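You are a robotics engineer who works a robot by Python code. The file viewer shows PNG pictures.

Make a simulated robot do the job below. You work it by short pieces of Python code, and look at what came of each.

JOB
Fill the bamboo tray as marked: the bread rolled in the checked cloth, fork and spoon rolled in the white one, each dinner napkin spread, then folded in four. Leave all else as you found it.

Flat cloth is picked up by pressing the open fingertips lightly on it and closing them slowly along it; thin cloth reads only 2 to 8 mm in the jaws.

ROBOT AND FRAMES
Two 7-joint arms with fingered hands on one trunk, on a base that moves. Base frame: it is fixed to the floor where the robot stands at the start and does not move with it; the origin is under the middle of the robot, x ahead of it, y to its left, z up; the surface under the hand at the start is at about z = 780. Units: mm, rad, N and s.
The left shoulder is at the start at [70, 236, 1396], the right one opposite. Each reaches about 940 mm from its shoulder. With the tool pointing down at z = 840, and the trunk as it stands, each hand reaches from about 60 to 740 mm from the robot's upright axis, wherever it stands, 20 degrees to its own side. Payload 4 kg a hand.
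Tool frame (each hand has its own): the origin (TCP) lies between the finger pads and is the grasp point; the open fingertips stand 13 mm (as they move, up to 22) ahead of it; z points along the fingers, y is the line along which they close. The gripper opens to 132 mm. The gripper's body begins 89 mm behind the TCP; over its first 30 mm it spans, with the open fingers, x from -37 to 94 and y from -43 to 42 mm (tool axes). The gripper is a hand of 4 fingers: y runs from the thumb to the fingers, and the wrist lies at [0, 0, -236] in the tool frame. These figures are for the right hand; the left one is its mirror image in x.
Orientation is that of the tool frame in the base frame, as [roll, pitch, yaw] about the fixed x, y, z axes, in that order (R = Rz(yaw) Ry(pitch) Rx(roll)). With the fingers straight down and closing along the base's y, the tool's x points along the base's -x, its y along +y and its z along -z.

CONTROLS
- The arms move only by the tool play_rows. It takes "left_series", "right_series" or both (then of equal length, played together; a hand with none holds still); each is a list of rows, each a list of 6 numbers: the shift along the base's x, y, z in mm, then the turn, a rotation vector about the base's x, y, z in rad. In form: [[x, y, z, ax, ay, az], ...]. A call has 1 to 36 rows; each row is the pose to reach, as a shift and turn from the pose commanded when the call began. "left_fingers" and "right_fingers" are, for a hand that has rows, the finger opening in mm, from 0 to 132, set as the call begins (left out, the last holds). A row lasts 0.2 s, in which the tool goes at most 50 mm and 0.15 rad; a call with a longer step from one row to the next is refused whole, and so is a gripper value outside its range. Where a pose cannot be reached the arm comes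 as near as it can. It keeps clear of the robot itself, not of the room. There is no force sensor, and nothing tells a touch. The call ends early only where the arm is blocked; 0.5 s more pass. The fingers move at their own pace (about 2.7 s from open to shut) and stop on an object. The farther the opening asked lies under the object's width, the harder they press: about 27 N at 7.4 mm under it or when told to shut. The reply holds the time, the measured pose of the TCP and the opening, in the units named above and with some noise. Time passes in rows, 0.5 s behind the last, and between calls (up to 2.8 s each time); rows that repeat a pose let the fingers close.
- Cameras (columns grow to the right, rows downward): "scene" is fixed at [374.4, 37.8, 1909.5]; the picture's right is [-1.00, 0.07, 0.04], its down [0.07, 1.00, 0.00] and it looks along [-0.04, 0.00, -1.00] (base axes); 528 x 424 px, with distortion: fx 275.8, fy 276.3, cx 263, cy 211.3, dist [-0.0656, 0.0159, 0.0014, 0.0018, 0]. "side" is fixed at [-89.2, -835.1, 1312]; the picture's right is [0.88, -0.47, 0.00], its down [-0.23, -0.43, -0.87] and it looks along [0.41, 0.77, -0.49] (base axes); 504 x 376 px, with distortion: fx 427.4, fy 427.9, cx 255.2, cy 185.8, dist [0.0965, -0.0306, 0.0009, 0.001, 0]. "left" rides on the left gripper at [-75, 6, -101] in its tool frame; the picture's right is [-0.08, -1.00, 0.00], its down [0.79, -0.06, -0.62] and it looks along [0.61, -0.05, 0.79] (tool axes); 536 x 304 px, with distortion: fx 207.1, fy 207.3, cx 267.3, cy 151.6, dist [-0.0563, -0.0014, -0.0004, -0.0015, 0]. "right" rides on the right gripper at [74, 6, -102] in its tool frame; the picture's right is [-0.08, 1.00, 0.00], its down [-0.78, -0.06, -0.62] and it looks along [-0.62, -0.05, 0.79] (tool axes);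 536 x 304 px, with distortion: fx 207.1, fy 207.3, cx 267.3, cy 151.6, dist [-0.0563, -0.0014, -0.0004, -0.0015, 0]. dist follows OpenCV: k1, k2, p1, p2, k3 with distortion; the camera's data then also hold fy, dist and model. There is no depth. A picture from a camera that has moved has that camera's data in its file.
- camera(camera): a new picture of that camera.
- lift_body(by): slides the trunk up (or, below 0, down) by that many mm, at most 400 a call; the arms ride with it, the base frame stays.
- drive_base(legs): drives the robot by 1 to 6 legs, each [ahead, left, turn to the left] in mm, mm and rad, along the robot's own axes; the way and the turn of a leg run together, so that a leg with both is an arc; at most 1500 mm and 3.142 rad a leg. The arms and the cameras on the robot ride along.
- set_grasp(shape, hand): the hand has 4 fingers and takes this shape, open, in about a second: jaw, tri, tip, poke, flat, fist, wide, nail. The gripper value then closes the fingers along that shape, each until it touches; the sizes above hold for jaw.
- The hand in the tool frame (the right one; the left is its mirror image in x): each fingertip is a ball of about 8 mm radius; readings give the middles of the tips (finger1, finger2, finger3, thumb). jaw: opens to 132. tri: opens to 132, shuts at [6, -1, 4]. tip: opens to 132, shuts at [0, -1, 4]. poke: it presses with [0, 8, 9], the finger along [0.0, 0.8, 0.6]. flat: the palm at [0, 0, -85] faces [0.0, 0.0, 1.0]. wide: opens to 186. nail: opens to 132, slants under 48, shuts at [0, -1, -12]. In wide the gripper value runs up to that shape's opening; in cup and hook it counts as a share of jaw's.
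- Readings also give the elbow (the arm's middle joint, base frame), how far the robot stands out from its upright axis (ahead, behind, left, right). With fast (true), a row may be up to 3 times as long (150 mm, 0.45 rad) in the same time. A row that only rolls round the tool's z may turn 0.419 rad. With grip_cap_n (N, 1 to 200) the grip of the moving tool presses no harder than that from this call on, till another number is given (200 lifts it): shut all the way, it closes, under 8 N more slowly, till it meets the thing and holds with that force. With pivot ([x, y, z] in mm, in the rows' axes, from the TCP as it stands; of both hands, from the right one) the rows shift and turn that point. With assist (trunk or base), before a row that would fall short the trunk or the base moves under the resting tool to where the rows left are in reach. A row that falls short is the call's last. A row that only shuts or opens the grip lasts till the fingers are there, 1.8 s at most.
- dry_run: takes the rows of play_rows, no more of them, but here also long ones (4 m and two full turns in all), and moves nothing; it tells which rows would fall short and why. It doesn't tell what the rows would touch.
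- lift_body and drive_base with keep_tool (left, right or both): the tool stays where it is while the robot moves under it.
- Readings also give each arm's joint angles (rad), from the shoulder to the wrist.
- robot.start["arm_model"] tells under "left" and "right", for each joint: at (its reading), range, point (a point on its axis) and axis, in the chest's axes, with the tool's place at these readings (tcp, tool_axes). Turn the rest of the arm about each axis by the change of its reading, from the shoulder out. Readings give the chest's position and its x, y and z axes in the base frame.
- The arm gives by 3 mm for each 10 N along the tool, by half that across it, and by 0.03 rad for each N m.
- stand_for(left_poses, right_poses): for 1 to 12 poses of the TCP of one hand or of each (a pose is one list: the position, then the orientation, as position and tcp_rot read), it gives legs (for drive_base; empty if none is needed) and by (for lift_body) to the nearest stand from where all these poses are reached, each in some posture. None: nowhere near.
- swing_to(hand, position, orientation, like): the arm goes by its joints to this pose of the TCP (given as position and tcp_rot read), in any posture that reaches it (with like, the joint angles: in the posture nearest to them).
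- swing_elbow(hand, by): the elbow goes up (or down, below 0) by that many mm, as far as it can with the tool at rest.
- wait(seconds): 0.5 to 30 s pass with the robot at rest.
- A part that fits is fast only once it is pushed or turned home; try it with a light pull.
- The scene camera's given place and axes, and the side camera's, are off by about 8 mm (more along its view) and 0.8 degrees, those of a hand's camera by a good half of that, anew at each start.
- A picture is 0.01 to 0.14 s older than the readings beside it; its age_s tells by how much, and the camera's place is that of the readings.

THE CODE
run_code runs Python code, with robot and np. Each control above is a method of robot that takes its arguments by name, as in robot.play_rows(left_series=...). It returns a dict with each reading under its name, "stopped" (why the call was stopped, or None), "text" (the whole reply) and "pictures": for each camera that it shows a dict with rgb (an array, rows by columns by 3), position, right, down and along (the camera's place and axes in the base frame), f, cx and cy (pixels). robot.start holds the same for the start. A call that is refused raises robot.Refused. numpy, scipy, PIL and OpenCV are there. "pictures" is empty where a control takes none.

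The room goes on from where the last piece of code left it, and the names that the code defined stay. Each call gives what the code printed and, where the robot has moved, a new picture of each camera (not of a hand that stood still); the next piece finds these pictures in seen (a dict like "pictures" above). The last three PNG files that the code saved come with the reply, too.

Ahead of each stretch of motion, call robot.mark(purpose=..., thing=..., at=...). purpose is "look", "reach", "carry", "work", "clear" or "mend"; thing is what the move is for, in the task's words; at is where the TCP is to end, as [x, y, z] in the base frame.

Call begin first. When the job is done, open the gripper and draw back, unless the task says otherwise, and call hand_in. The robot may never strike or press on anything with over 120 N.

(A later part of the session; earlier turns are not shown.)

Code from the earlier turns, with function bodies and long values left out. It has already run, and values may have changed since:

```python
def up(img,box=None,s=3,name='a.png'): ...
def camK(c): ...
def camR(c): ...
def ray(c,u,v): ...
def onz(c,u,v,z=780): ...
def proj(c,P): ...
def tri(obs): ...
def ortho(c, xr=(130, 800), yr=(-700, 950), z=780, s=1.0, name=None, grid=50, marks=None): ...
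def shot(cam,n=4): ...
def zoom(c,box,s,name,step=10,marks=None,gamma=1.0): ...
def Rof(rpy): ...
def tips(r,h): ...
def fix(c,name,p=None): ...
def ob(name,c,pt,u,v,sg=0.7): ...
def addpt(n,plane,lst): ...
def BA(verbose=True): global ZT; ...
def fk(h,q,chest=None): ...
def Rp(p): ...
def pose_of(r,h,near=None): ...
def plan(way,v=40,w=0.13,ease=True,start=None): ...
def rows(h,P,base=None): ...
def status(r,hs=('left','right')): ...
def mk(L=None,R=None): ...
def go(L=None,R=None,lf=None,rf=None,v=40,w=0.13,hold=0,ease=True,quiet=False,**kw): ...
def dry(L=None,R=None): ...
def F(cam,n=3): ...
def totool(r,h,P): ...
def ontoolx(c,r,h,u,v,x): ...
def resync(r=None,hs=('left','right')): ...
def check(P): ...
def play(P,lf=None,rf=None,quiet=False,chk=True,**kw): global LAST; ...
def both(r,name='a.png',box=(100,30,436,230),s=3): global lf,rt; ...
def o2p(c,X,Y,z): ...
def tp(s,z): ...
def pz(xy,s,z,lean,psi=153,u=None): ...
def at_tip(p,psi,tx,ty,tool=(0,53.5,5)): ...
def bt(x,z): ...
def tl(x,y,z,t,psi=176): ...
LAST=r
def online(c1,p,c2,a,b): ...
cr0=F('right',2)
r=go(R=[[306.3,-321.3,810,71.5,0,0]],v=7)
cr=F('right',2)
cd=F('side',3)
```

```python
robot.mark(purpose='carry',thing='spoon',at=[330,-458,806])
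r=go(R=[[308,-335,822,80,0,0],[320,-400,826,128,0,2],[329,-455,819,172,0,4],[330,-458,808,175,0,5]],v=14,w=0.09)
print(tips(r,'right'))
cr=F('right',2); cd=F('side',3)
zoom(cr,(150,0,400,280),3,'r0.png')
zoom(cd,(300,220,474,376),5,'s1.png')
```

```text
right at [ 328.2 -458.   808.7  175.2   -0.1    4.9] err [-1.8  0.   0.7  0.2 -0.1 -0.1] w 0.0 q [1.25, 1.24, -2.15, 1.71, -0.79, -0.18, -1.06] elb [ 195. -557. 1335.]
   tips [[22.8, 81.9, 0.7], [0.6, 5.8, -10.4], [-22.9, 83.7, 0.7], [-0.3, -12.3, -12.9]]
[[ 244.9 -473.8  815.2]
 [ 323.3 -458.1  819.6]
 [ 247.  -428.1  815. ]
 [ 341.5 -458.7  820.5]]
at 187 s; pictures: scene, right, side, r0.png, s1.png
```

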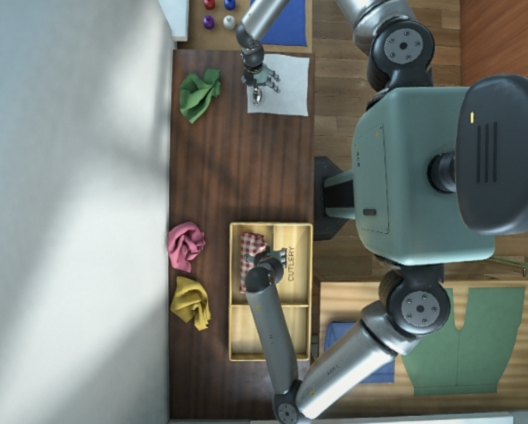

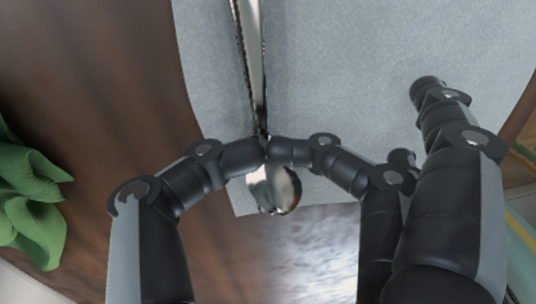

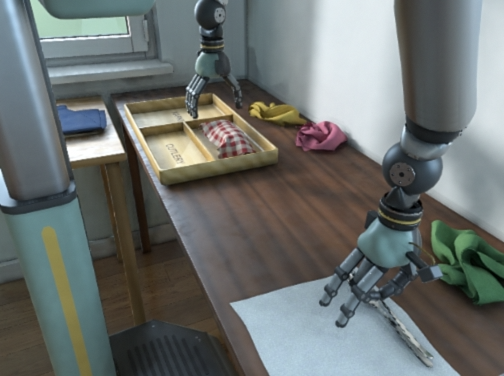

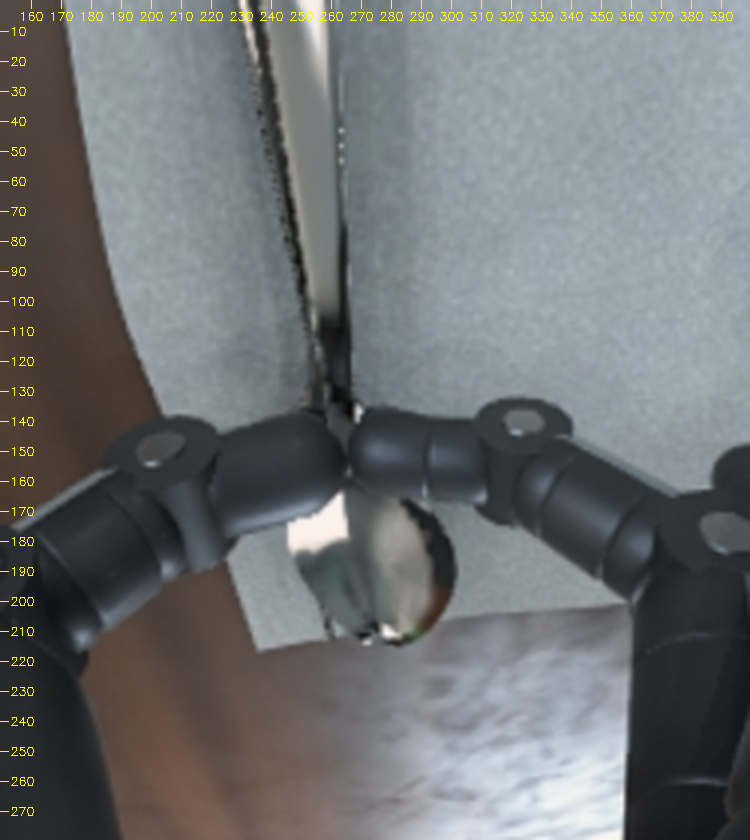

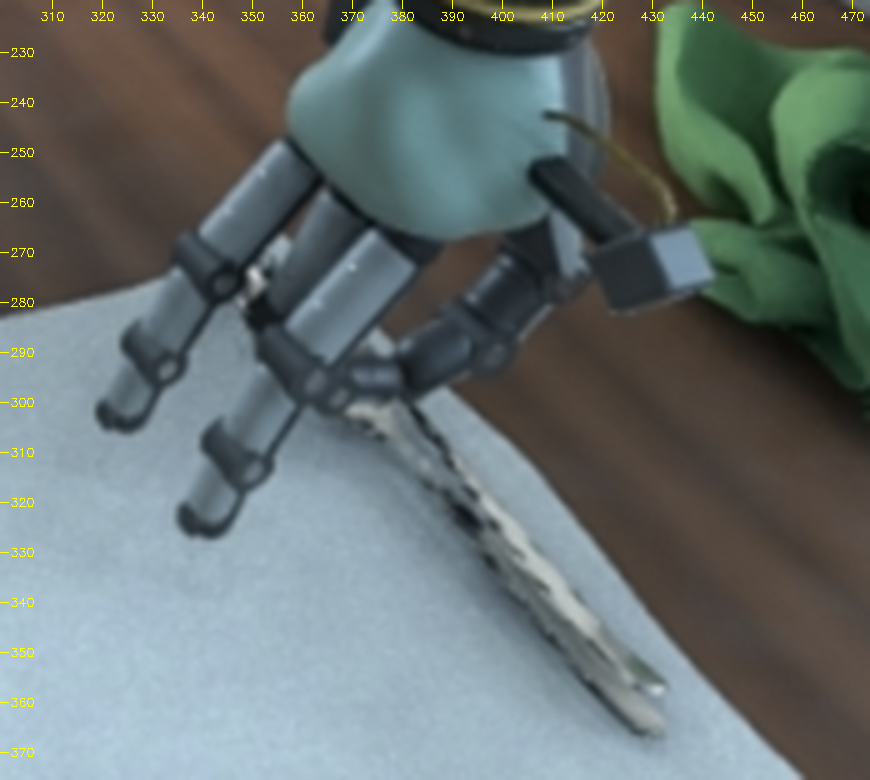

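```python
robot.mark(purpose='carry',thing='spoon',at=[331,-458,795])
r=go(R=[[331,-458,795,175,0,5]],v=7,quiet=True)
robot.mark(purpose='clear',thing='spoon',at=[331,-458,850])
r=go(R=[[331,-458,795,175,0,5]],rf=24,hold=2,quiet=True)
r=go(R=[[331,-458,850,175,0,3]],v=18)
cr=F('right',2); cd=F('side',3)
zoom(cr,(150,0,400,280),3,'r0.png')
zoom(cd,(300,220,474,376),5,'s1.png')
```

```text
right at [ 331.6 -458.9  851.8  175.2   -0.1    3.1] err [ 0.6 -0.9  1.8  0.2 -0.1  0.1] w 23.9 q [1.32, 1.35, -2.09, 1.83, -0.89, -0.22, -1.06] elb [ 167. -569. 1355.]
   tips [[22.6, 101.4, -12.9], [0.6, 19.7, -10.7], [-23.1, 102.6, -12.0], [1.0, -22.3, -12.2]]
at 191 s; pictures: scene, right, side, r0.png, s1.png
```

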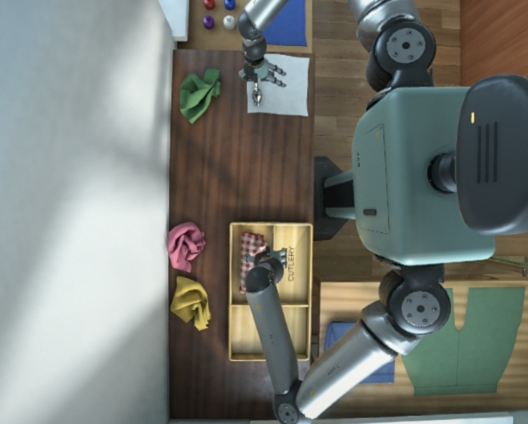

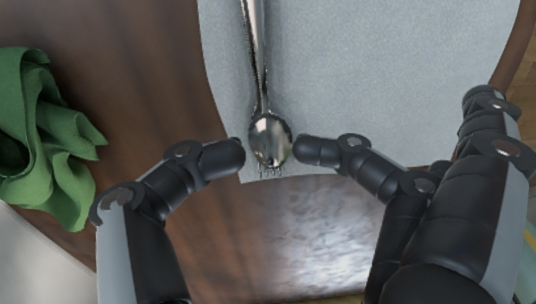

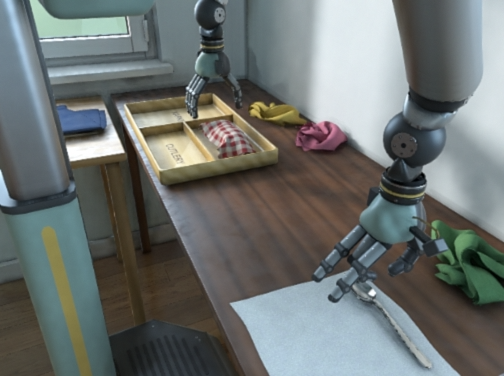

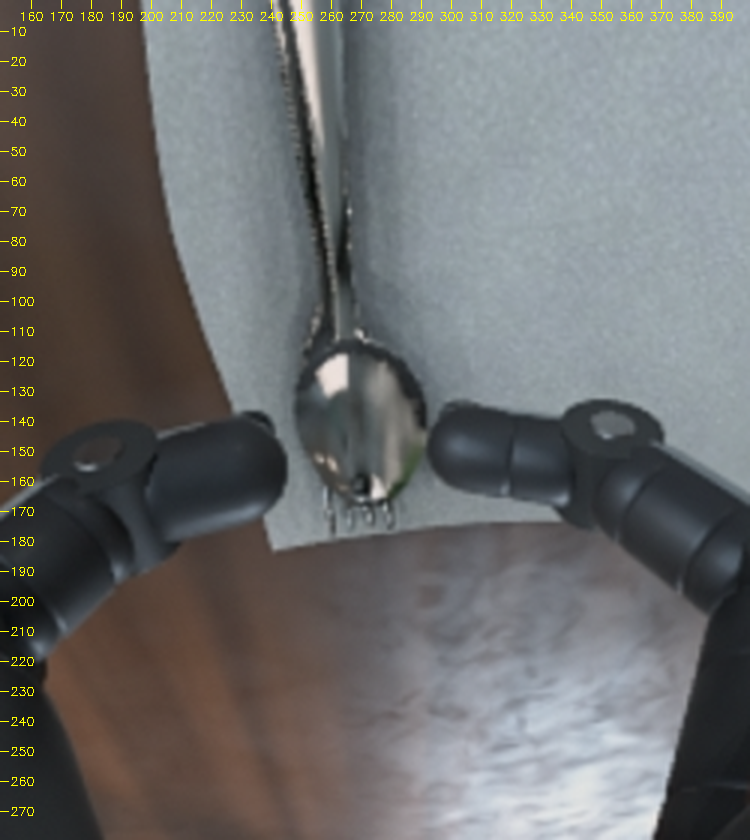

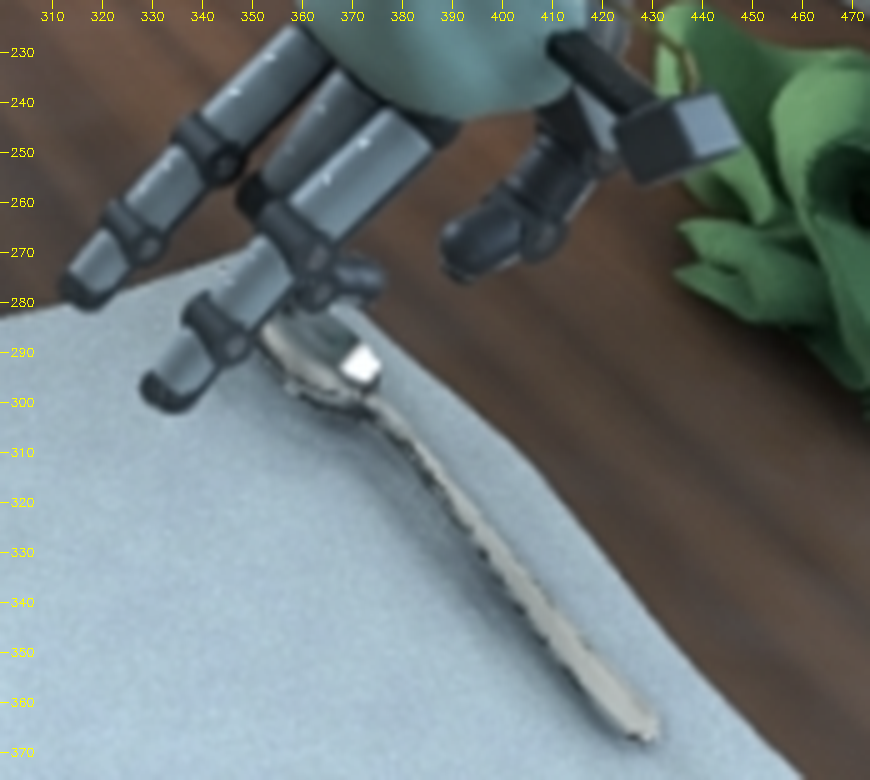

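```python
cs=F('scene',4)
print('FL',onz(cr,240.5,183,782).round(1),onz(cd,356,267,782).round(1))
for u,v in [(270,178),(300,174.5),(338,173),(430,166),(460,160)]: print(onz(cr,u,v,782).round(1))
print('far edge',[onz(cr,u,v,782).round(0) for u,v in [(226,129),(207,80),(198,10)]])
print('tines',onz(cr,260,176,799).round(1),onz(cr,279,176,799).round(1),'bowl',onz(cr,248,135,798).round(1),onz(cr,291,140,798).round(1))
ortho(cs,(80,450),(-650,-200),782,2.2,'o1.png',50)
dry(None,[[278,-371.6,830,182,0,0.7],[278,-371.6,793,182,0,0.7],[368,-30,793,182,0,0.7]])
```

```text
FL [ 375.8 -355.8  782. ] [ 374.  -359.9  782. ]
[ 341.1 -356.4  782. ]
[ 306.7 -354.5  782. ]
[ 262.8 -347.   782. ]
[ 148.9 -332.7  782. ]
[ 110.2 -333.8  782. ]
far edge [array([ 371., -429.,  782.]), array([ 373., -476.,  782.]), array([ 364., -524.,  782.])]
tines [ 349.  -378.4  799. ] [ 330.  -374.2  799. ] bowl [ 350.1 -428.3  798. ] [ 313.6 -415.5  798. ]
every row is in reach
right fingertips at the last pose, as now bent (base frame): [[267.0, -57.0, 807.0], [348.0, -31.0, 805.0], [264.0, -11.0, 806.0], [390.0, -29.0, 805.0]]
at 191 s; pictures: scene, side, o1.png
```

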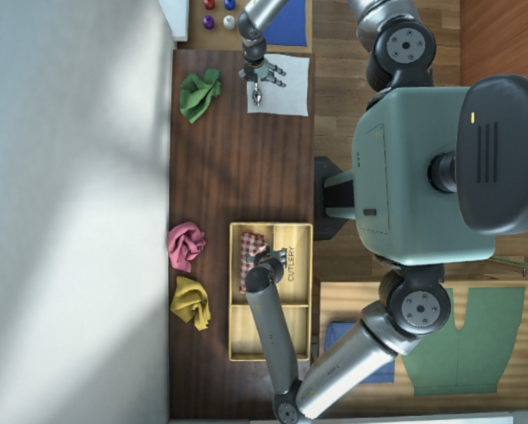

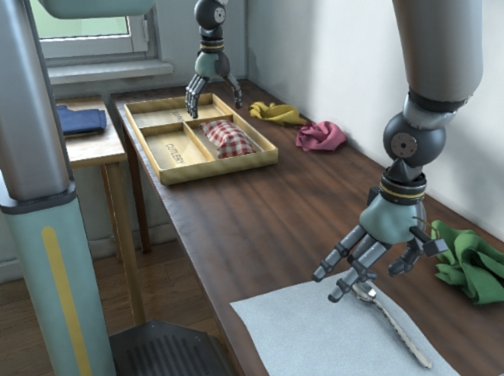

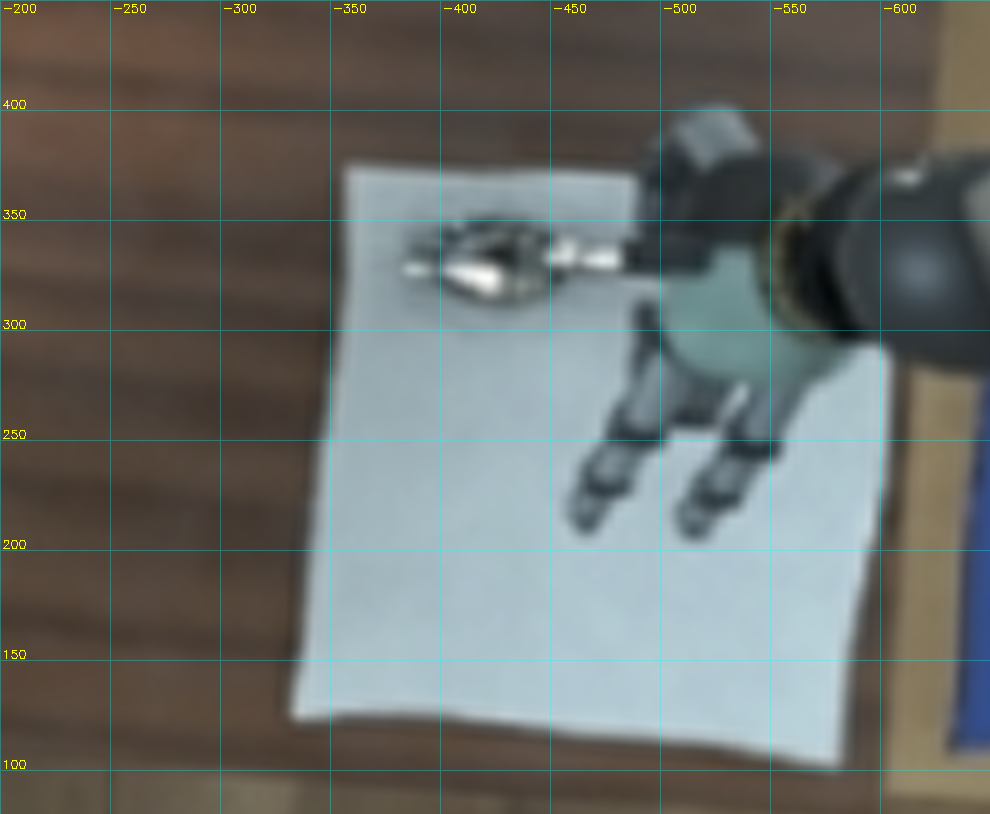

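```python
robot.mark(purpose='reach',thing='white cloth',at=[286,-369.7,793])
r=robot.set_grasp(shape='jaw',hand='right')
r=go(R=[[295,-385,838,181,0,1],[286,-369.7,815,182,0,0.7],[286,-369.7,792.5,182,0,0.7]],rf=132,v=[35,25,10],grip_cap_n=7.5)
print(tips(r,'right'))
robot.mark(purpose='work',thing='white cloth',at=[376,-31,793])
r=go(R=[[298,-324.7,792.5,182,0,0.7]],v=12)
print(tips(r,'right'))
cs=F('scene',3);cr=F('right',2); cd=F('side',3)
zoom(cr,(0,0,536,304),2,'r0.png')
zoom(cd,(200,180,474,376),3.5,'s1.png')
```

```text
right at [ 285.7 -369.9  794.   182.5    0.     0.5] err [-0.3 -0.2  1.5  0.5  0.  -0.2] w 131.2 q [1.15, 1.19, -2.17, 1.94, -0.65, -0.46, -1.04] elb [ 200. -548. 1316.]
   tips [[23.2, 74.2, 5.3], [0.3, 74.5, 4.9], [-23.5, 74.6, 5.0], [-0.5, -75.7, 2.5]]
[[ 212.5 -396.3  789.3]
 [ 211.2 -373.4  789.7]
 [ 210.1 -349.6  789.7]
 [ 361.3 -366.2  790.9]]
right at [ 298.5 -324.9  794.2  182.4   -0.1    0.5] err [ 0.5 -0.2  1.7  0.4 -0.1 -0.2] w 131.3 q [1.13, 1.08, -2.13, 1.96, -0.72, -0.5, -0.9] elb [ 235. -532. 1304.]
   tips [[23.2, 74.2, 5.3], [0.3, 74.5, 4.9], [-23.5, 74.6, 5.0], [-0.5, -75.7, 2.5]]
[[ 225.3 -351.2  789.6]
 [ 224.  -328.3  789.9]
 [ 222.9 -304.5  789.8]
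 [ 374.1 -321.2  791. ]]
at 196 s; pictures: scene, right, side, r0.png, s1.png
```

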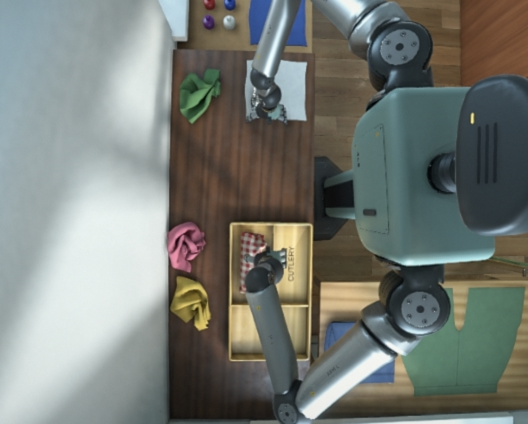

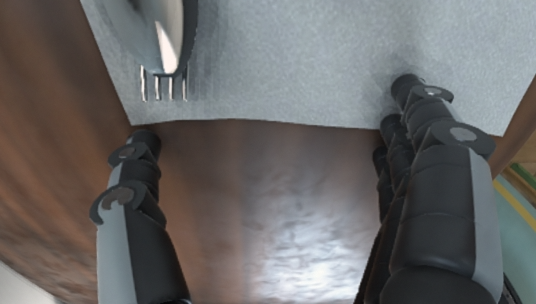

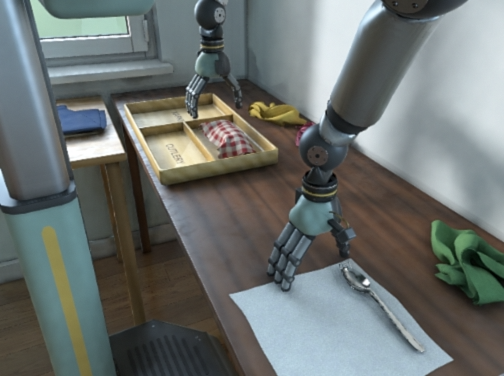

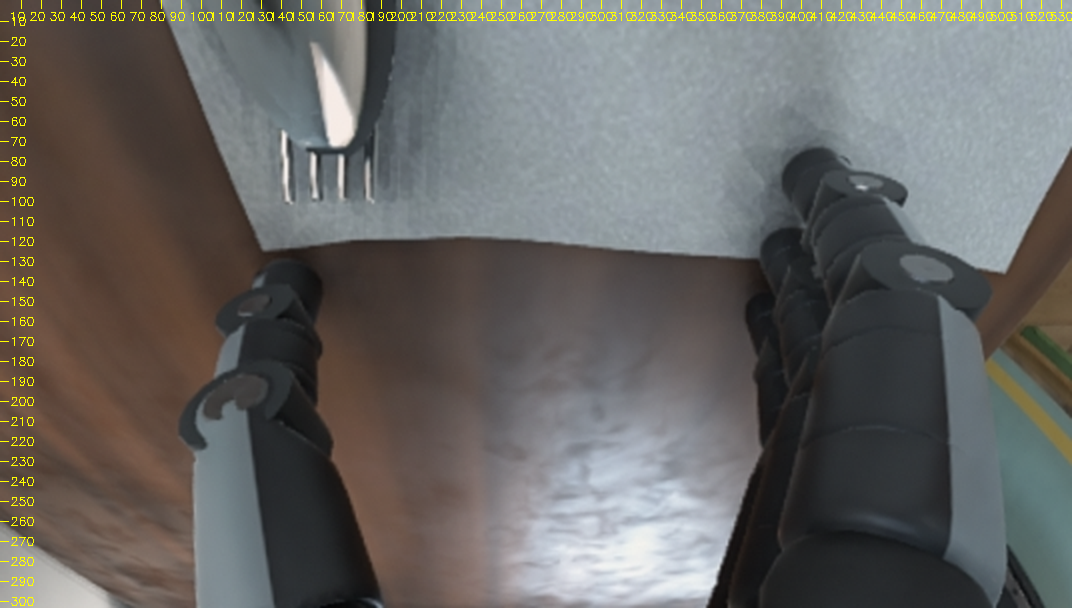

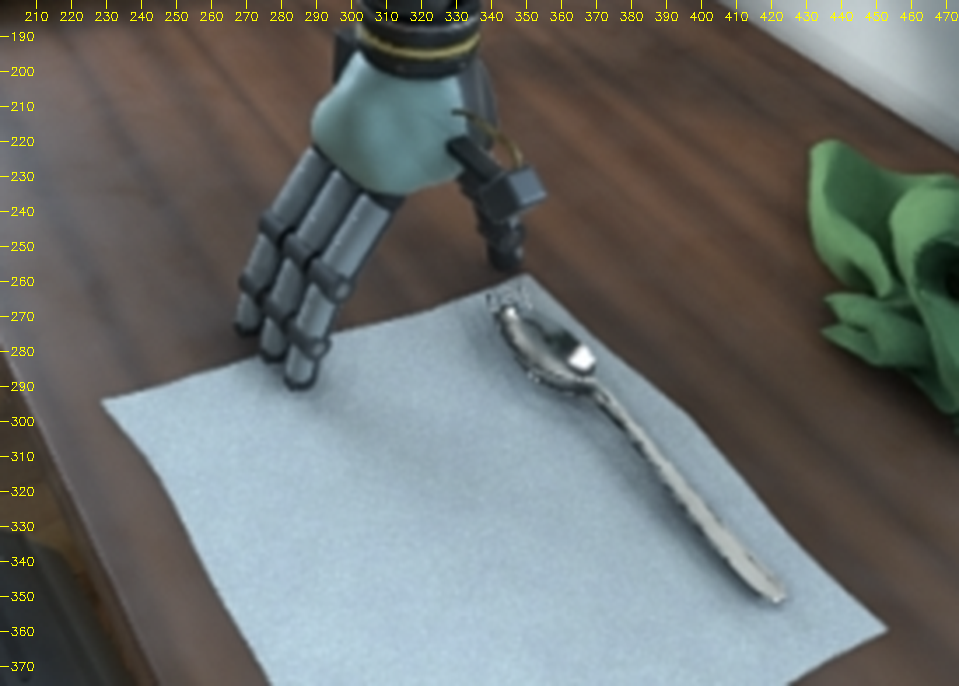

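```python
print('FL',onz(cr,131,124.5,782).round(1),onz(cd,350,258,782).round(1))
print('NL',onz(cr,501,135,782).round(1),onz(cd,229,294,782).round(1),'FR',onz(cd,453,359.5,782).round(1))
for u,v in [(180,119.5),(240,118),(300,123),(370,128)]: print(onz(cr,u,v,782).round(1))
print('tines',onz(cr,144,100,799).round(1),onz(cr,185,100,799).round(1))
print(tri([(cr,144,100),(cd,349,262)]))
ortho(cs,(80,450),(-650,-200),782,2.2,'o1.png',50)
```

```text
FL [ 381.2 -330.4  782. ] [ 380.9 -333.8  782. ]
NL [ 128.  -311.9  782. ] [ 132.1 -313.5  782. ] FR [ 366.2 -581.6  782. ]
[ 348.9 -332.2  782. ]
[ 312.1 -331.4  782. ]
[ 275.5 -326.3  782. ]
[ 230.1 -320.9  782. ]
tines [ 355.3 -353.1  799. ] [ 335.  -351.9  799. ]
(array([ 362.9, -349.6,  789.9]), [1.5671299990988279, 1.5671299990988783])
at 196 s; pictures: o1.png
```

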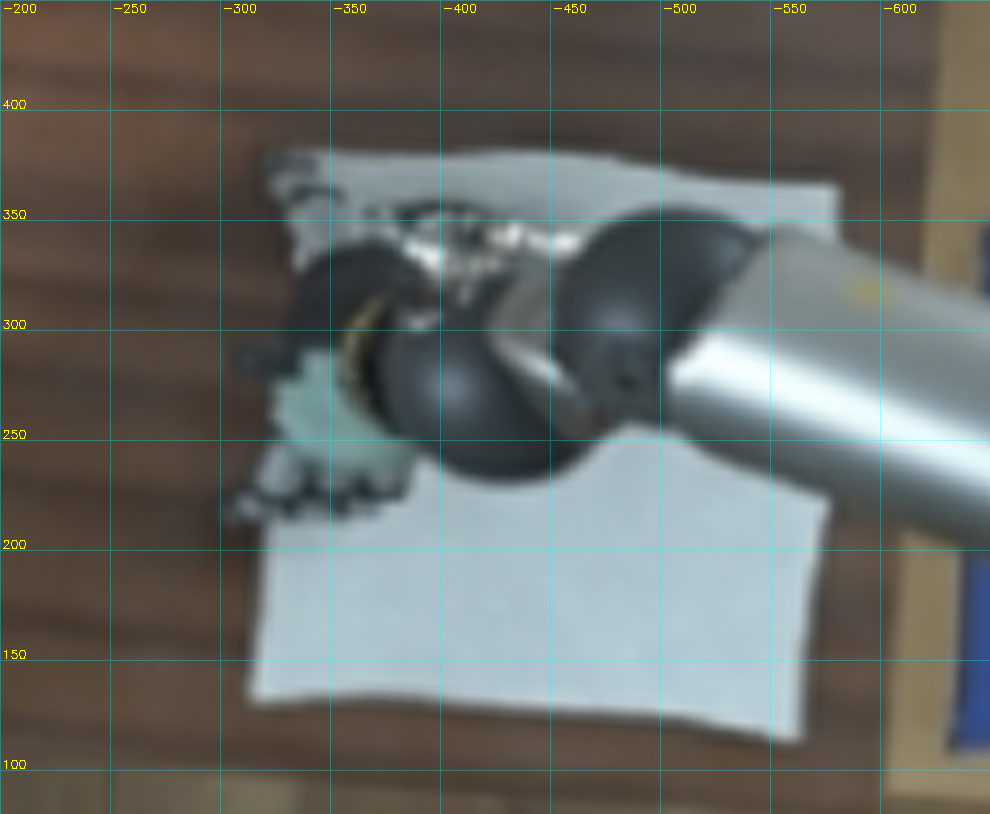

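```python
robot.mark(purpose='mend',thing='white cloth',at=[293,-351,791])
r=go(R=[[297,-328,802,182.5,0,1],[293.6,-348,802,184,0,1.4],[293.4,-350.5,790.2,184,0,1.4]],v=10)
print(tips(r,'right'))
robot.mark(purpose='work',thing='white cloth',at=[376,-36,791])
r=go(R=[[306.5,-300,790.2,184,0,1.4]],v=12)
print(tips(r,'right'))
cr=F('right',2); cd=F('side',3)
zoom(cr,(0,0,536,304),2,'r0.png')
```

```text
right at [ 292.6 -348.6  792.4  184.3    0.     0.6] err [-0.8  1.9  2.2  0.3  0.  -0.8] w 131.3 q [1.13, 1.14, -2.14, 1.94, -0.68, -0.47, -1.02] elb [ 215. -542. 1311.]
   tips [[23.2, 74.2, 5.3], [0.3, 74.5, 4.9], [-23.5, 74.6, 5.0], [-0.5, -75.7, 2.5]]
[[ 220.3 -377.4  787.9]
 [ 218.3 -354.5  788.3]
 [ 216.4 -330.8  788.2]
 [ 368.  -342.4  789.1]]
right at [ 307.1 -301.9  793.1  184.1   -0.     0.3] err [ 0.6 -1.9  2.9  0.1 -0.  -1.1] w 131.6 q [1.11, 1.02, -2.09, 1.95, -0.76, -0.53, -0.87] elb [ 248. -517. 1289.]
   tips [[23.2, 74.2, 5.3], [0.3, 74.5, 4.9], [-22.6, 73.2, 4.8], [0.0, -75.4, 3.4]]
[[ 234.7 -330.3  788.1]
 [ 232.8 -307.5  788.5]
 [ 232.5 -284.5  788.6]
 [ 382.3 -296.6  789.4]]
at 199 s; pictures: scene, right, side, r0.png
```

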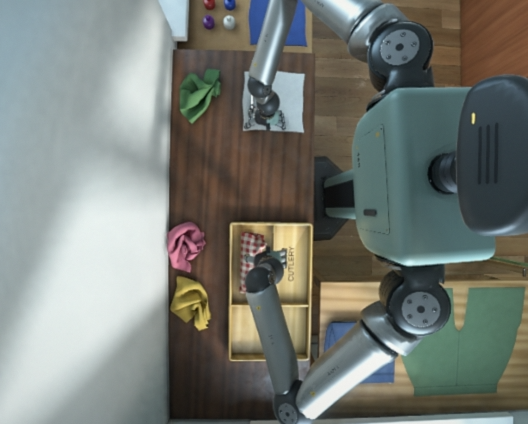

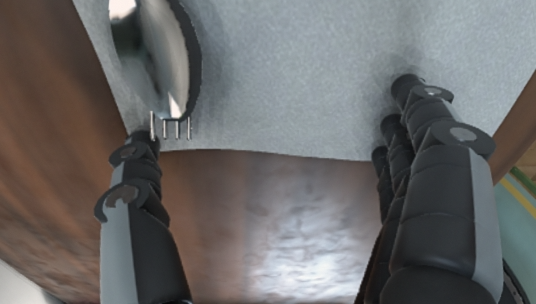

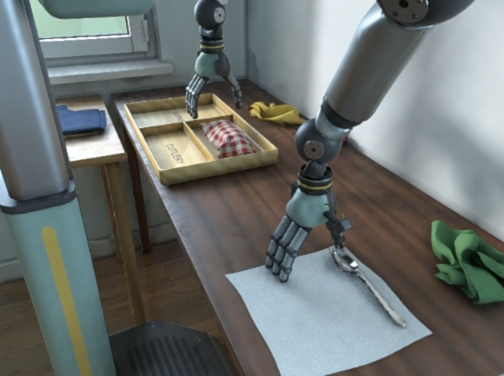

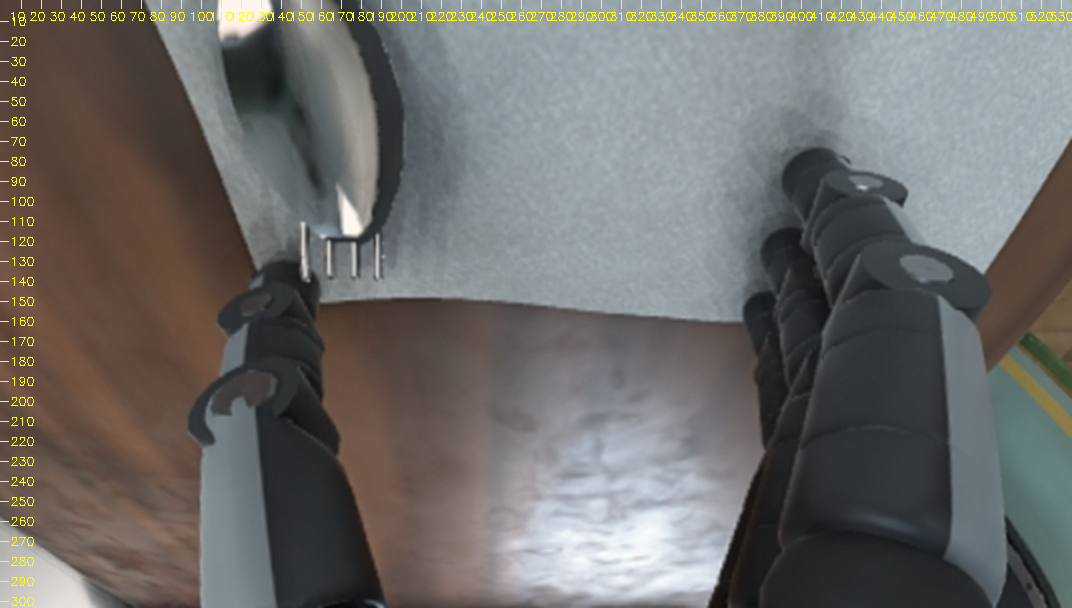

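```python
robot.mark(purpose='work',thing='white cloth',at=[376,-34,791])
r=go(R=[[376,-34,790.4,184,0,1.4]],v=16)
print(tips(r,'right'))
cr=F('right',2); cd=F('side',3); cs=F('scene',3)
ortho(cs,(130,600),(-350,130),782,2.2,'o1.png',50)
```

```text
right at [375.6 -34.6 793.3 184.1  -0.    0.3] err [-0.4 -0.6  2.9  0.1 -0.  -1.1] w 130.9 q [1.09, 0.25, -1.91, 1.58, -1.1, -0.47, -0.35] elb [ 366. -294. 1228.]
   tips [[23.2, 74.2, 5.3], [0.3, 74.5, 4.9], [-22.6, 73.2, 4.8], [0.3, -75.8, 2.6]]
[[303.2 -63.  788.3]
 [301.3 -40.2 788.7]
 [301.  -17.2 788.8]
 [451.2 -29.5 790.4]]
at 203 s; pictures: scene, right, side, o1.png
```

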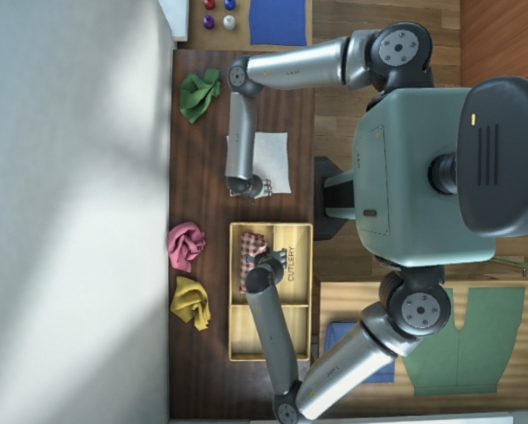

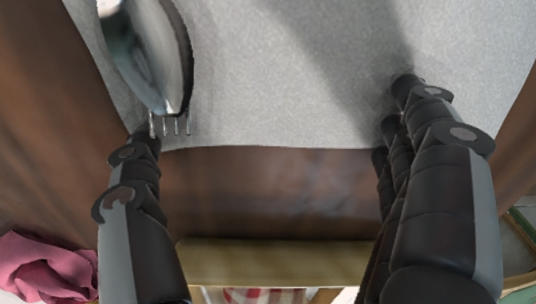

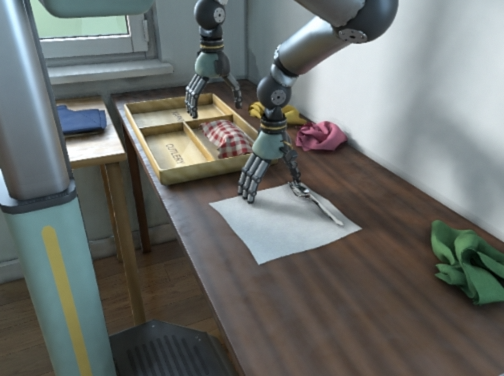

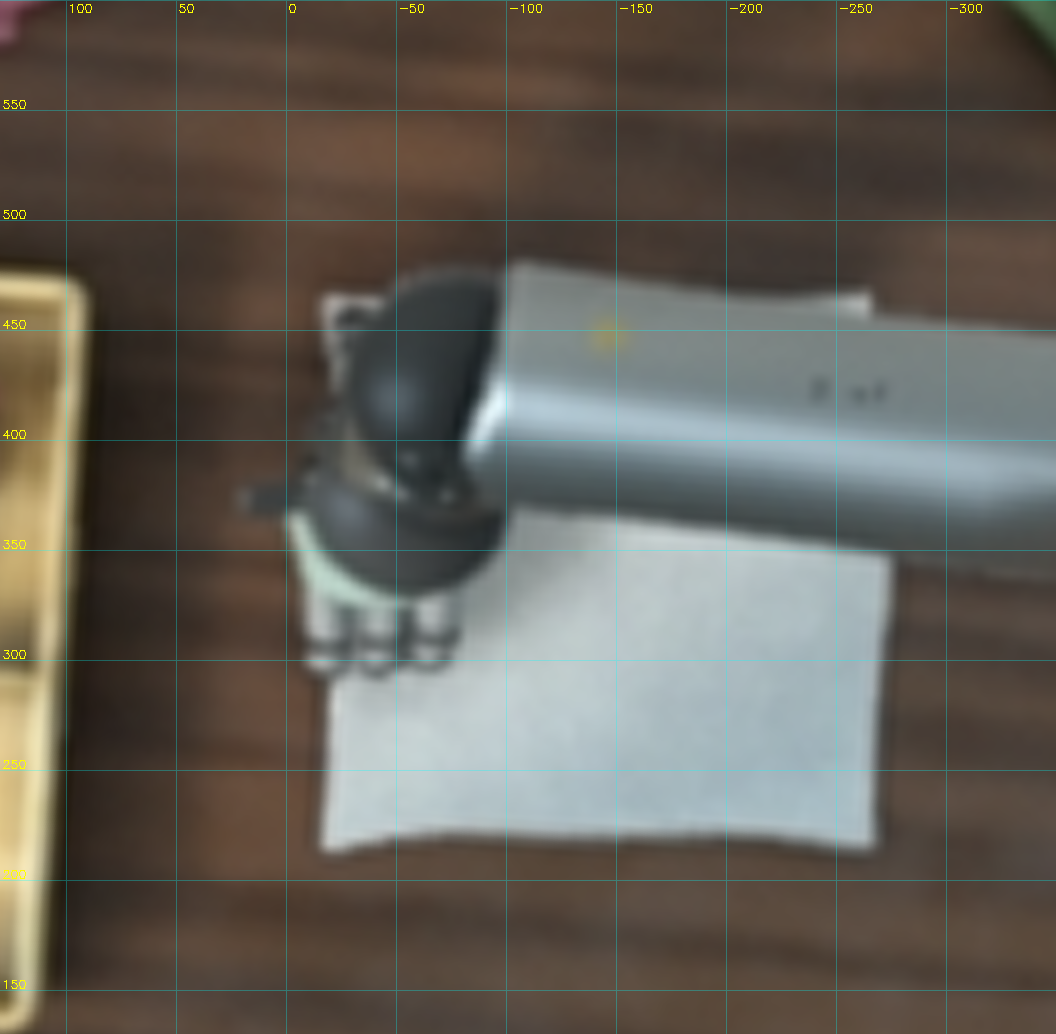

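```python
Lw=[[320,120,900,178,0,0],[275,-10,860,180,0,1],[260,-49,822,180,0,2],[259,-51,802,180,0,2]]
Rw=[[376,-34,825,184,0,1.4],[325,-140,850,182,0,1.5],[265,-225,826,180,0,2],[259,-231,802,180,0,2]]
dry(Lw,Rw)
dry([[259,-51,802,180,0,2],[279,-51,791,180,0,2],[345,-51,868,180,0,15],[398,-51,884,180,0,25],[502,-51,805,180,0,40]],[[259,-231,802,180,0,2],[279,-231,791,180,0,2],[345,-231,868,180,0,15],[398,-231,884,180,0,25],[512,-231,805,180,0,40]])
```

```text
every row is in reach
left fingertips at the last pose, as now bent (base frame): [[194.0, -28.0, 799.0], [194.0, -51.0, 798.0], [194.0, -74.0, 797.0], [326.0, -51.0, 796.0]]
right fingertips at the last pose, as now bent (base frame): [[185.0, -255.0, 800.0], [185.0, -232.0, 800.0], [184.0, -209.0, 800.0], [335.0, -231.0, 797.0]]
left hand would fall short: row 5 (row 5: joint 2, 3 at its end (1 is at the shoulder); short by 76.0 mm and 0.157 rad; the last pose is in reach with the trunk moved by -350.0 mm; with assist the robot looks for a place from which the rows are in reach)
right hand would fall short: row 5 (row 5: joint 3 at its end (1 is at the shoulder); short by 47.0 mm and 0.087 rad; the last pose is in reach with the trunk moved by -50.0 mm; with assist the robot looks for a place from which the rows are in reach)
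left fingertips at the last pose, as now bent (base frame): [[449.0, -28.0, 842.0], [448.0, -51.0, 841.0], [448.0, -74.0, 841.0], [551.0, -51.0, 759.0]]
right fingertips at the last pose, as now bent (base frame): [[452.0, -255.0, 849.0], [452.0, -232.0, 849.0], [452.0, -209.0, 849.0], [568.0, -231.0, 754.0]]
at 203 s; pictures: scene, side
```

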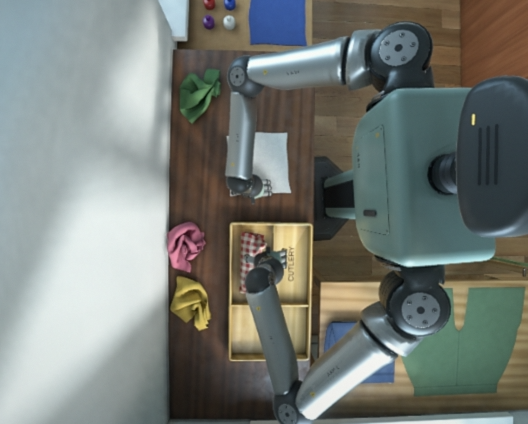

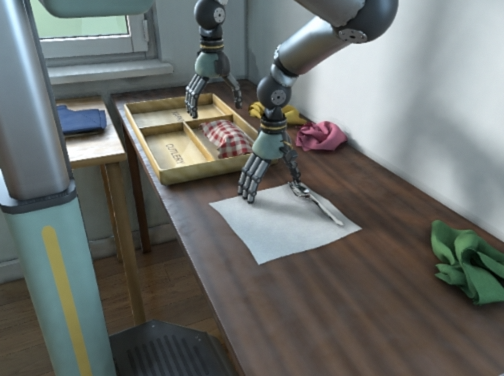

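```python
for ty in (10,18,25,30):
    print('== ',ty)
    dry([[259,-51,802,180,0,2],[279,-51,791,180,0,2],[345,-51,868,180,0,8],[398,-51,884,180,0,10],[450,-51,865,180,0,ty],[502,-51,805,180,0,ty]],[[259,-231,802,180,0,2],[279,-231,791,180,0,2],[345,-231,868,180,0,8],[398,-231,884,180,0,10],[450,-231,865,180,0,ty],[512,-231,805,180,0,ty]])
```

```text
==  10
every row is in reach
left fingertips at the last pose, as now bent (base frame): [[437.0, -28.0, 811.0], [437.0, -51.0, 810.0], [437.0, -74.0, 810.0], [568.0, -51.0, 790.0]]
right fingertips at the last pose, as now bent (base frame): [[438.0, -255.0, 813.0], [438.0, -232.0, 813.0], [438.0, -209.0, 813.0], [586.0, -231.0, 790.0]]
==  18
left hand would fall short: row 6 (row 6: the arm would meet the robot's body; short by 22.0 mm and 0.0 rad; the last pose is in reach with the trunk moved by -100.0 mm; with assist the robot looks for a place from which the rows are in reach)
left fingertips at the last pose, as now bent (base frame): [[439.0, -28.0, 820.0], [439.0, -51.0, 819.0], [439.0, -74.0, 819.0], [565.0, -51.0, 781.0]]
right fingertips at the last pose, as now bent (base frame): [[440.0, -255.0, 823.0], [440.0, -232.0, 823.0], [440.0, -209.0, 823.0], [583.0, -231.0, 779.0]]
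==  25
left hand would fall short: row 6 (row 6: the arm would meet the robot's body; short by 54.0 mm and 0.0 rad; the last pose is in reach with the trunk moved by -150.0 mm; with assist the robot looks for a place from which the rows are in reach)
left fingertips at the last pose, as now bent (base frame): [[441.0, -28.0, 827.0], [441.0, -51.0, 826.0], [441.0, -74.0, 826.0], [562.0, -51.0, 773.0]]
right fingertips at the last pose, as now bent (base frame): [[443.0, -255.0, 832.0], [442.0, -232.0, 832.0], [442.0, -209.0, 832.0], [579.0, -231.0, 771.0]]
==  30
left hand would fall short: row 6 (row 6: the arm would meet the robot's body; short by 77.0 mm and 0.0 rad; the last pose is in reach with the trunk moved by -350.0 mm; with assist the robot looks for a place from which the rows are in reach)
right hand would fall short: row 6 (row 6: joint 3 at its end (1 is at the shoulder); short by 18.0 mm and 0.0 rad; another posture of the arm reaches the last pose; with assist the robot looks for a place from which the rows are in reach)
left fingertips at the last pose, as now bent (base frame): [[443.0, -28.0, 833.0], [443.0, -51.0, 832.0], [443.0, -74.0, 831.0], [559.0, -51.0, 768.0]]
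right fingertips at the last pose, as now bent (base frame): [[445.0, -255.0, 838.0], [445.0, -232.0, 838.0], [445.0, -209.0, 838.0], [576.0, -231.0, 765.0]]
at 203 s; pictures: scene, side
```

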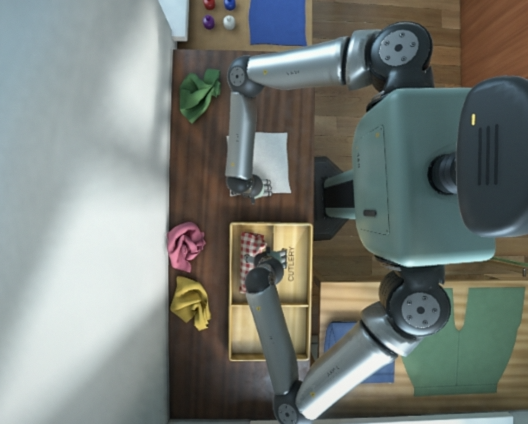

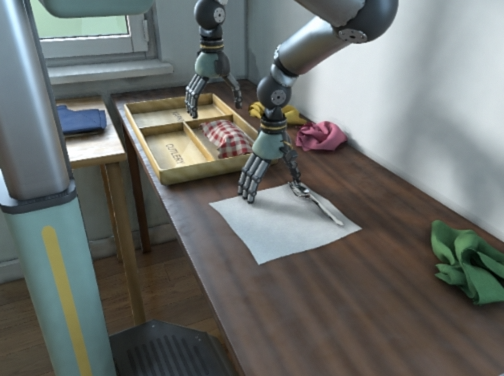

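```python
print(LAST.keys() if isinstance(LAST,dict) else None)
print({k:LAST[k] for k in LAST if k not in ('pictures','text')} if isinstance(LAST,dict) else '')
print('--- left single'); dry([[320,100,900,180,0,0],[425,-120,860,180,0,0],[425,-120,792,180,0,0],[425,-120,920,180,0,0],[300,150,930,176,0,0],[200,295,900,176,0,0],[200,295,860,176,0,0],[265,292,805,176,0,0]],None)
print('--- both'); dry([[320,100,900,180,0,0],[425,-86,860,180,0,0],[425,-86,792,180,0,0],[425,-86,920,180,0,0],[300,200,930,176,0,0],[200,335,900,176,0,0],[200,335,860,176,0,0],[265,330,805,176,0,0]],
 [[376,-100,900,180,0,0],[425,-196,860,180,0,0],[425,-196,792,180,0,0],[425,-196,920,180,0,0],[300,90,930,176,0,0],[192,225,900,176,0,0],[192,225,860,176,0,0],[257,220,805,176,0,0]])
```

```text
dict_keys(['stopped', 'text', 'clock', 'left_position', 'left_tcp_rot', 'left_width', 'left_shape', 'left_fingertips', 'left_joint angles', 'left_elbow', 'right_position', 'right_tcp_rot', 'right_width', 'right_shape', 'right_fingertips', 'right_joint angles', 'right_elbow', "right joints allow a turn about the tool's z of", 'trunk travel left (down, up)', 'robot x, y, heading', 'stands out', 'chest position', 'chest axes', 'pictures'])
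{'stopped': None, 'clock': 202.7, 'left_position': [340.4, 215.1, 924.9], 'left_tcp_rot': [-3.137, 0.003, -1.636], 'left_width': 114.5, 'left_shape': 'jaw', 'left_fingertips': [[-22.5, 65.5, 5.1], [0.0, 64.9, 5.9], [23.3, 66.2, 6.3], [0.2, -67.2, 4.0]], 'left_joint angles': [1.3, 0.873, -1.859, 2.224, -1.271, -0.445, -0.325], 'left_elbow': [305.4, 481.3, 1323.4], 'right_position': [375.6, -34.6, 793.3], 'right_tcp_rot': [3.137, 0.0, -1.5], 'right_width': 130.9, 'right_shape': 'jaw', 'right_fingertips': [[23.2, 74.2, 5.3], [0.3, 74.5, 4.9], [-22.6, 73.2, 4.8], [0.3, -75.8, 2.6]], 'right_joint angles': [1.086, 0.253, -1.909, 1.578, -1.105, -0.468, -0.347], 'right_elbow': [365.8, -294.3, 1228.1], "right joints allow a turn about the tool's z of": [3.665, -2.967], 'trunk travel left (down, up)': [-875.0, 65.0], 'robot x, y, heading': [-1.1, 3.2, -0.001], 'stands out': [475.0, 288.0, 557.0, 366.0], 'chest position': [4.0, 0.9, 1397.6], 'chest axes': [[1.0, 0.0, -0.0025], [0.0, 1.0, -0.0009], [0.0025, 0.0009, 1.0]]}
--- left single
left hand would fall short: row 2, 3, 4, 5 (row 2: the arm would meet the other arm; short by 181.0 mm and 0.0 rad; another posture of the arm reaches the last pose; with assist the robot looks for a place from which the rows are in reach)
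left fingertips at the last pose, as now bent (base frame): [[202.0, 319.0, 799.0], [200.0, 296.0, 798.0], [199.0, 273.0, 798.0], [332.0, 288.0, 801.0]]
--- both
right hand would fall short: row 6, 7, 8 (row 6: the arm would meet the robot's body; short by 77.0 mm and 0.0 rad; the last pose is in reach with the trunk moved by -600.0 mm; with assist the robot looks for a place from which the rows are in reach)
left fingertips at the last pose, as now bent (base frame): [[202.0, 357.0, 799.0], [200.0, 334.0, 798.0], [199.0, 311.0, 798.0], [332.0, 326.0, 801.0]]
right fingertips at the last pose, as now bent (base frame): [[181.0, 202.0, 800.0], [183.0, 225.0, 800.0], [184.0, 248.0, 800.0], [333.0, 215.0, 803.0]]
at 203 s; pictures: scene, side
```

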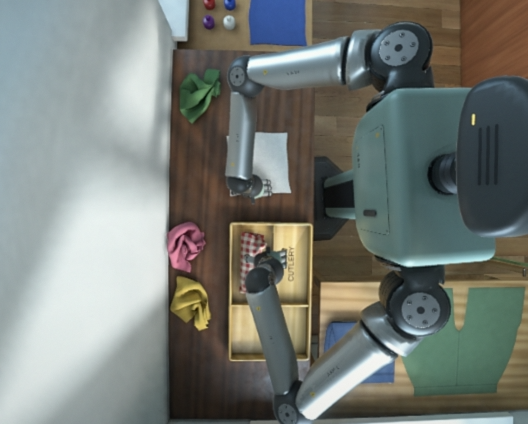

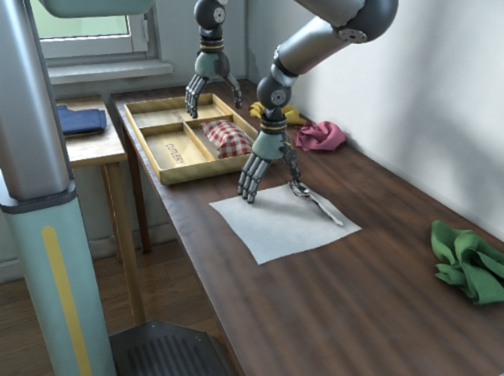

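```python
robot.mark(purpose='reach',thing='white cloth',at=[259,-141,791])
Lw=[[335,170,915,177,0,0],[290,40,880,180,0,1],[261,-47,826,180,0,2],[259,-51,802,180,0,2]]
Rw=[[376,-34,825,184,0,1.4],[325,-150,848,182,0,1.5],[263,-227,824,180,0,2],[259,-231,802,180,0,2]]
P=plan(mk(Lw,Rw),v=[30,40,40,15])
print(len(P['left']) if isinstance(P,dict) else type(P))
# first rows lift the right fingertips off with the opening kept
r=go(R=[[376,-34,812,184,0,1.4]],v=12,quiet=True)
Rw[0]=[368,-50,835,184,0,1.4]
r=go(L=Lw,R=Rw,lf=46,rf=46,v=[30,40,40,15],grip_cap_n=7.5)
print(tips(r,'left'),tips(r,'right'))
cl=F('left',2);cr=F('right',2);cs=F('scene',3)
both(r,'a.png')
```

```text
11
left at [258.  -50.3 800.5 180.4   0.2   1.5] err [-1.   0.7 -1.5  0.4  0.2 -0.5] w 46.4 q [1.08, -0.04, -2.06, 1.66, -1.15, -0.51, 0.14] elb [ 367.  195. 1220.]
   tips [[-23.1, 30.4, 4.8], [0.1, 31.0, 6.4], [23.6, 31.2, 5.3], [-0.9, -33.6, 3.4]]
right at [ 257.6 -231.4  802.5  180.5   -0.1    1.8] err [-1.4 -0.4  0.5  0.5 -0.1 -0.2] w 46.4 q [1.03, 0.88, -2.04, 2.07, -0.89, -0.67, -0.55] elb [ 270. -486. 1260.]
   tips [[23.5, 30.7, 4.4], [0.0, 31.3, 5.0], [-23.0, 31.0, 5.6], [0.6, -32.9, 3.0]]
[[227.3 -27.4 796.5]
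 [226.8 -50.6 794.9]
 [226.8 -74.1 795.9]
 [291.5 -49.2 796.2]] [[ 227.  -255.2  799.1]
 [ 226.2 -231.7  798.5]
 [ 226.2 -208.7  797.8]
 [ 290.4 -231.7  798.5]]
at 207 s; pictures: scene, right, left, side, a.png
```

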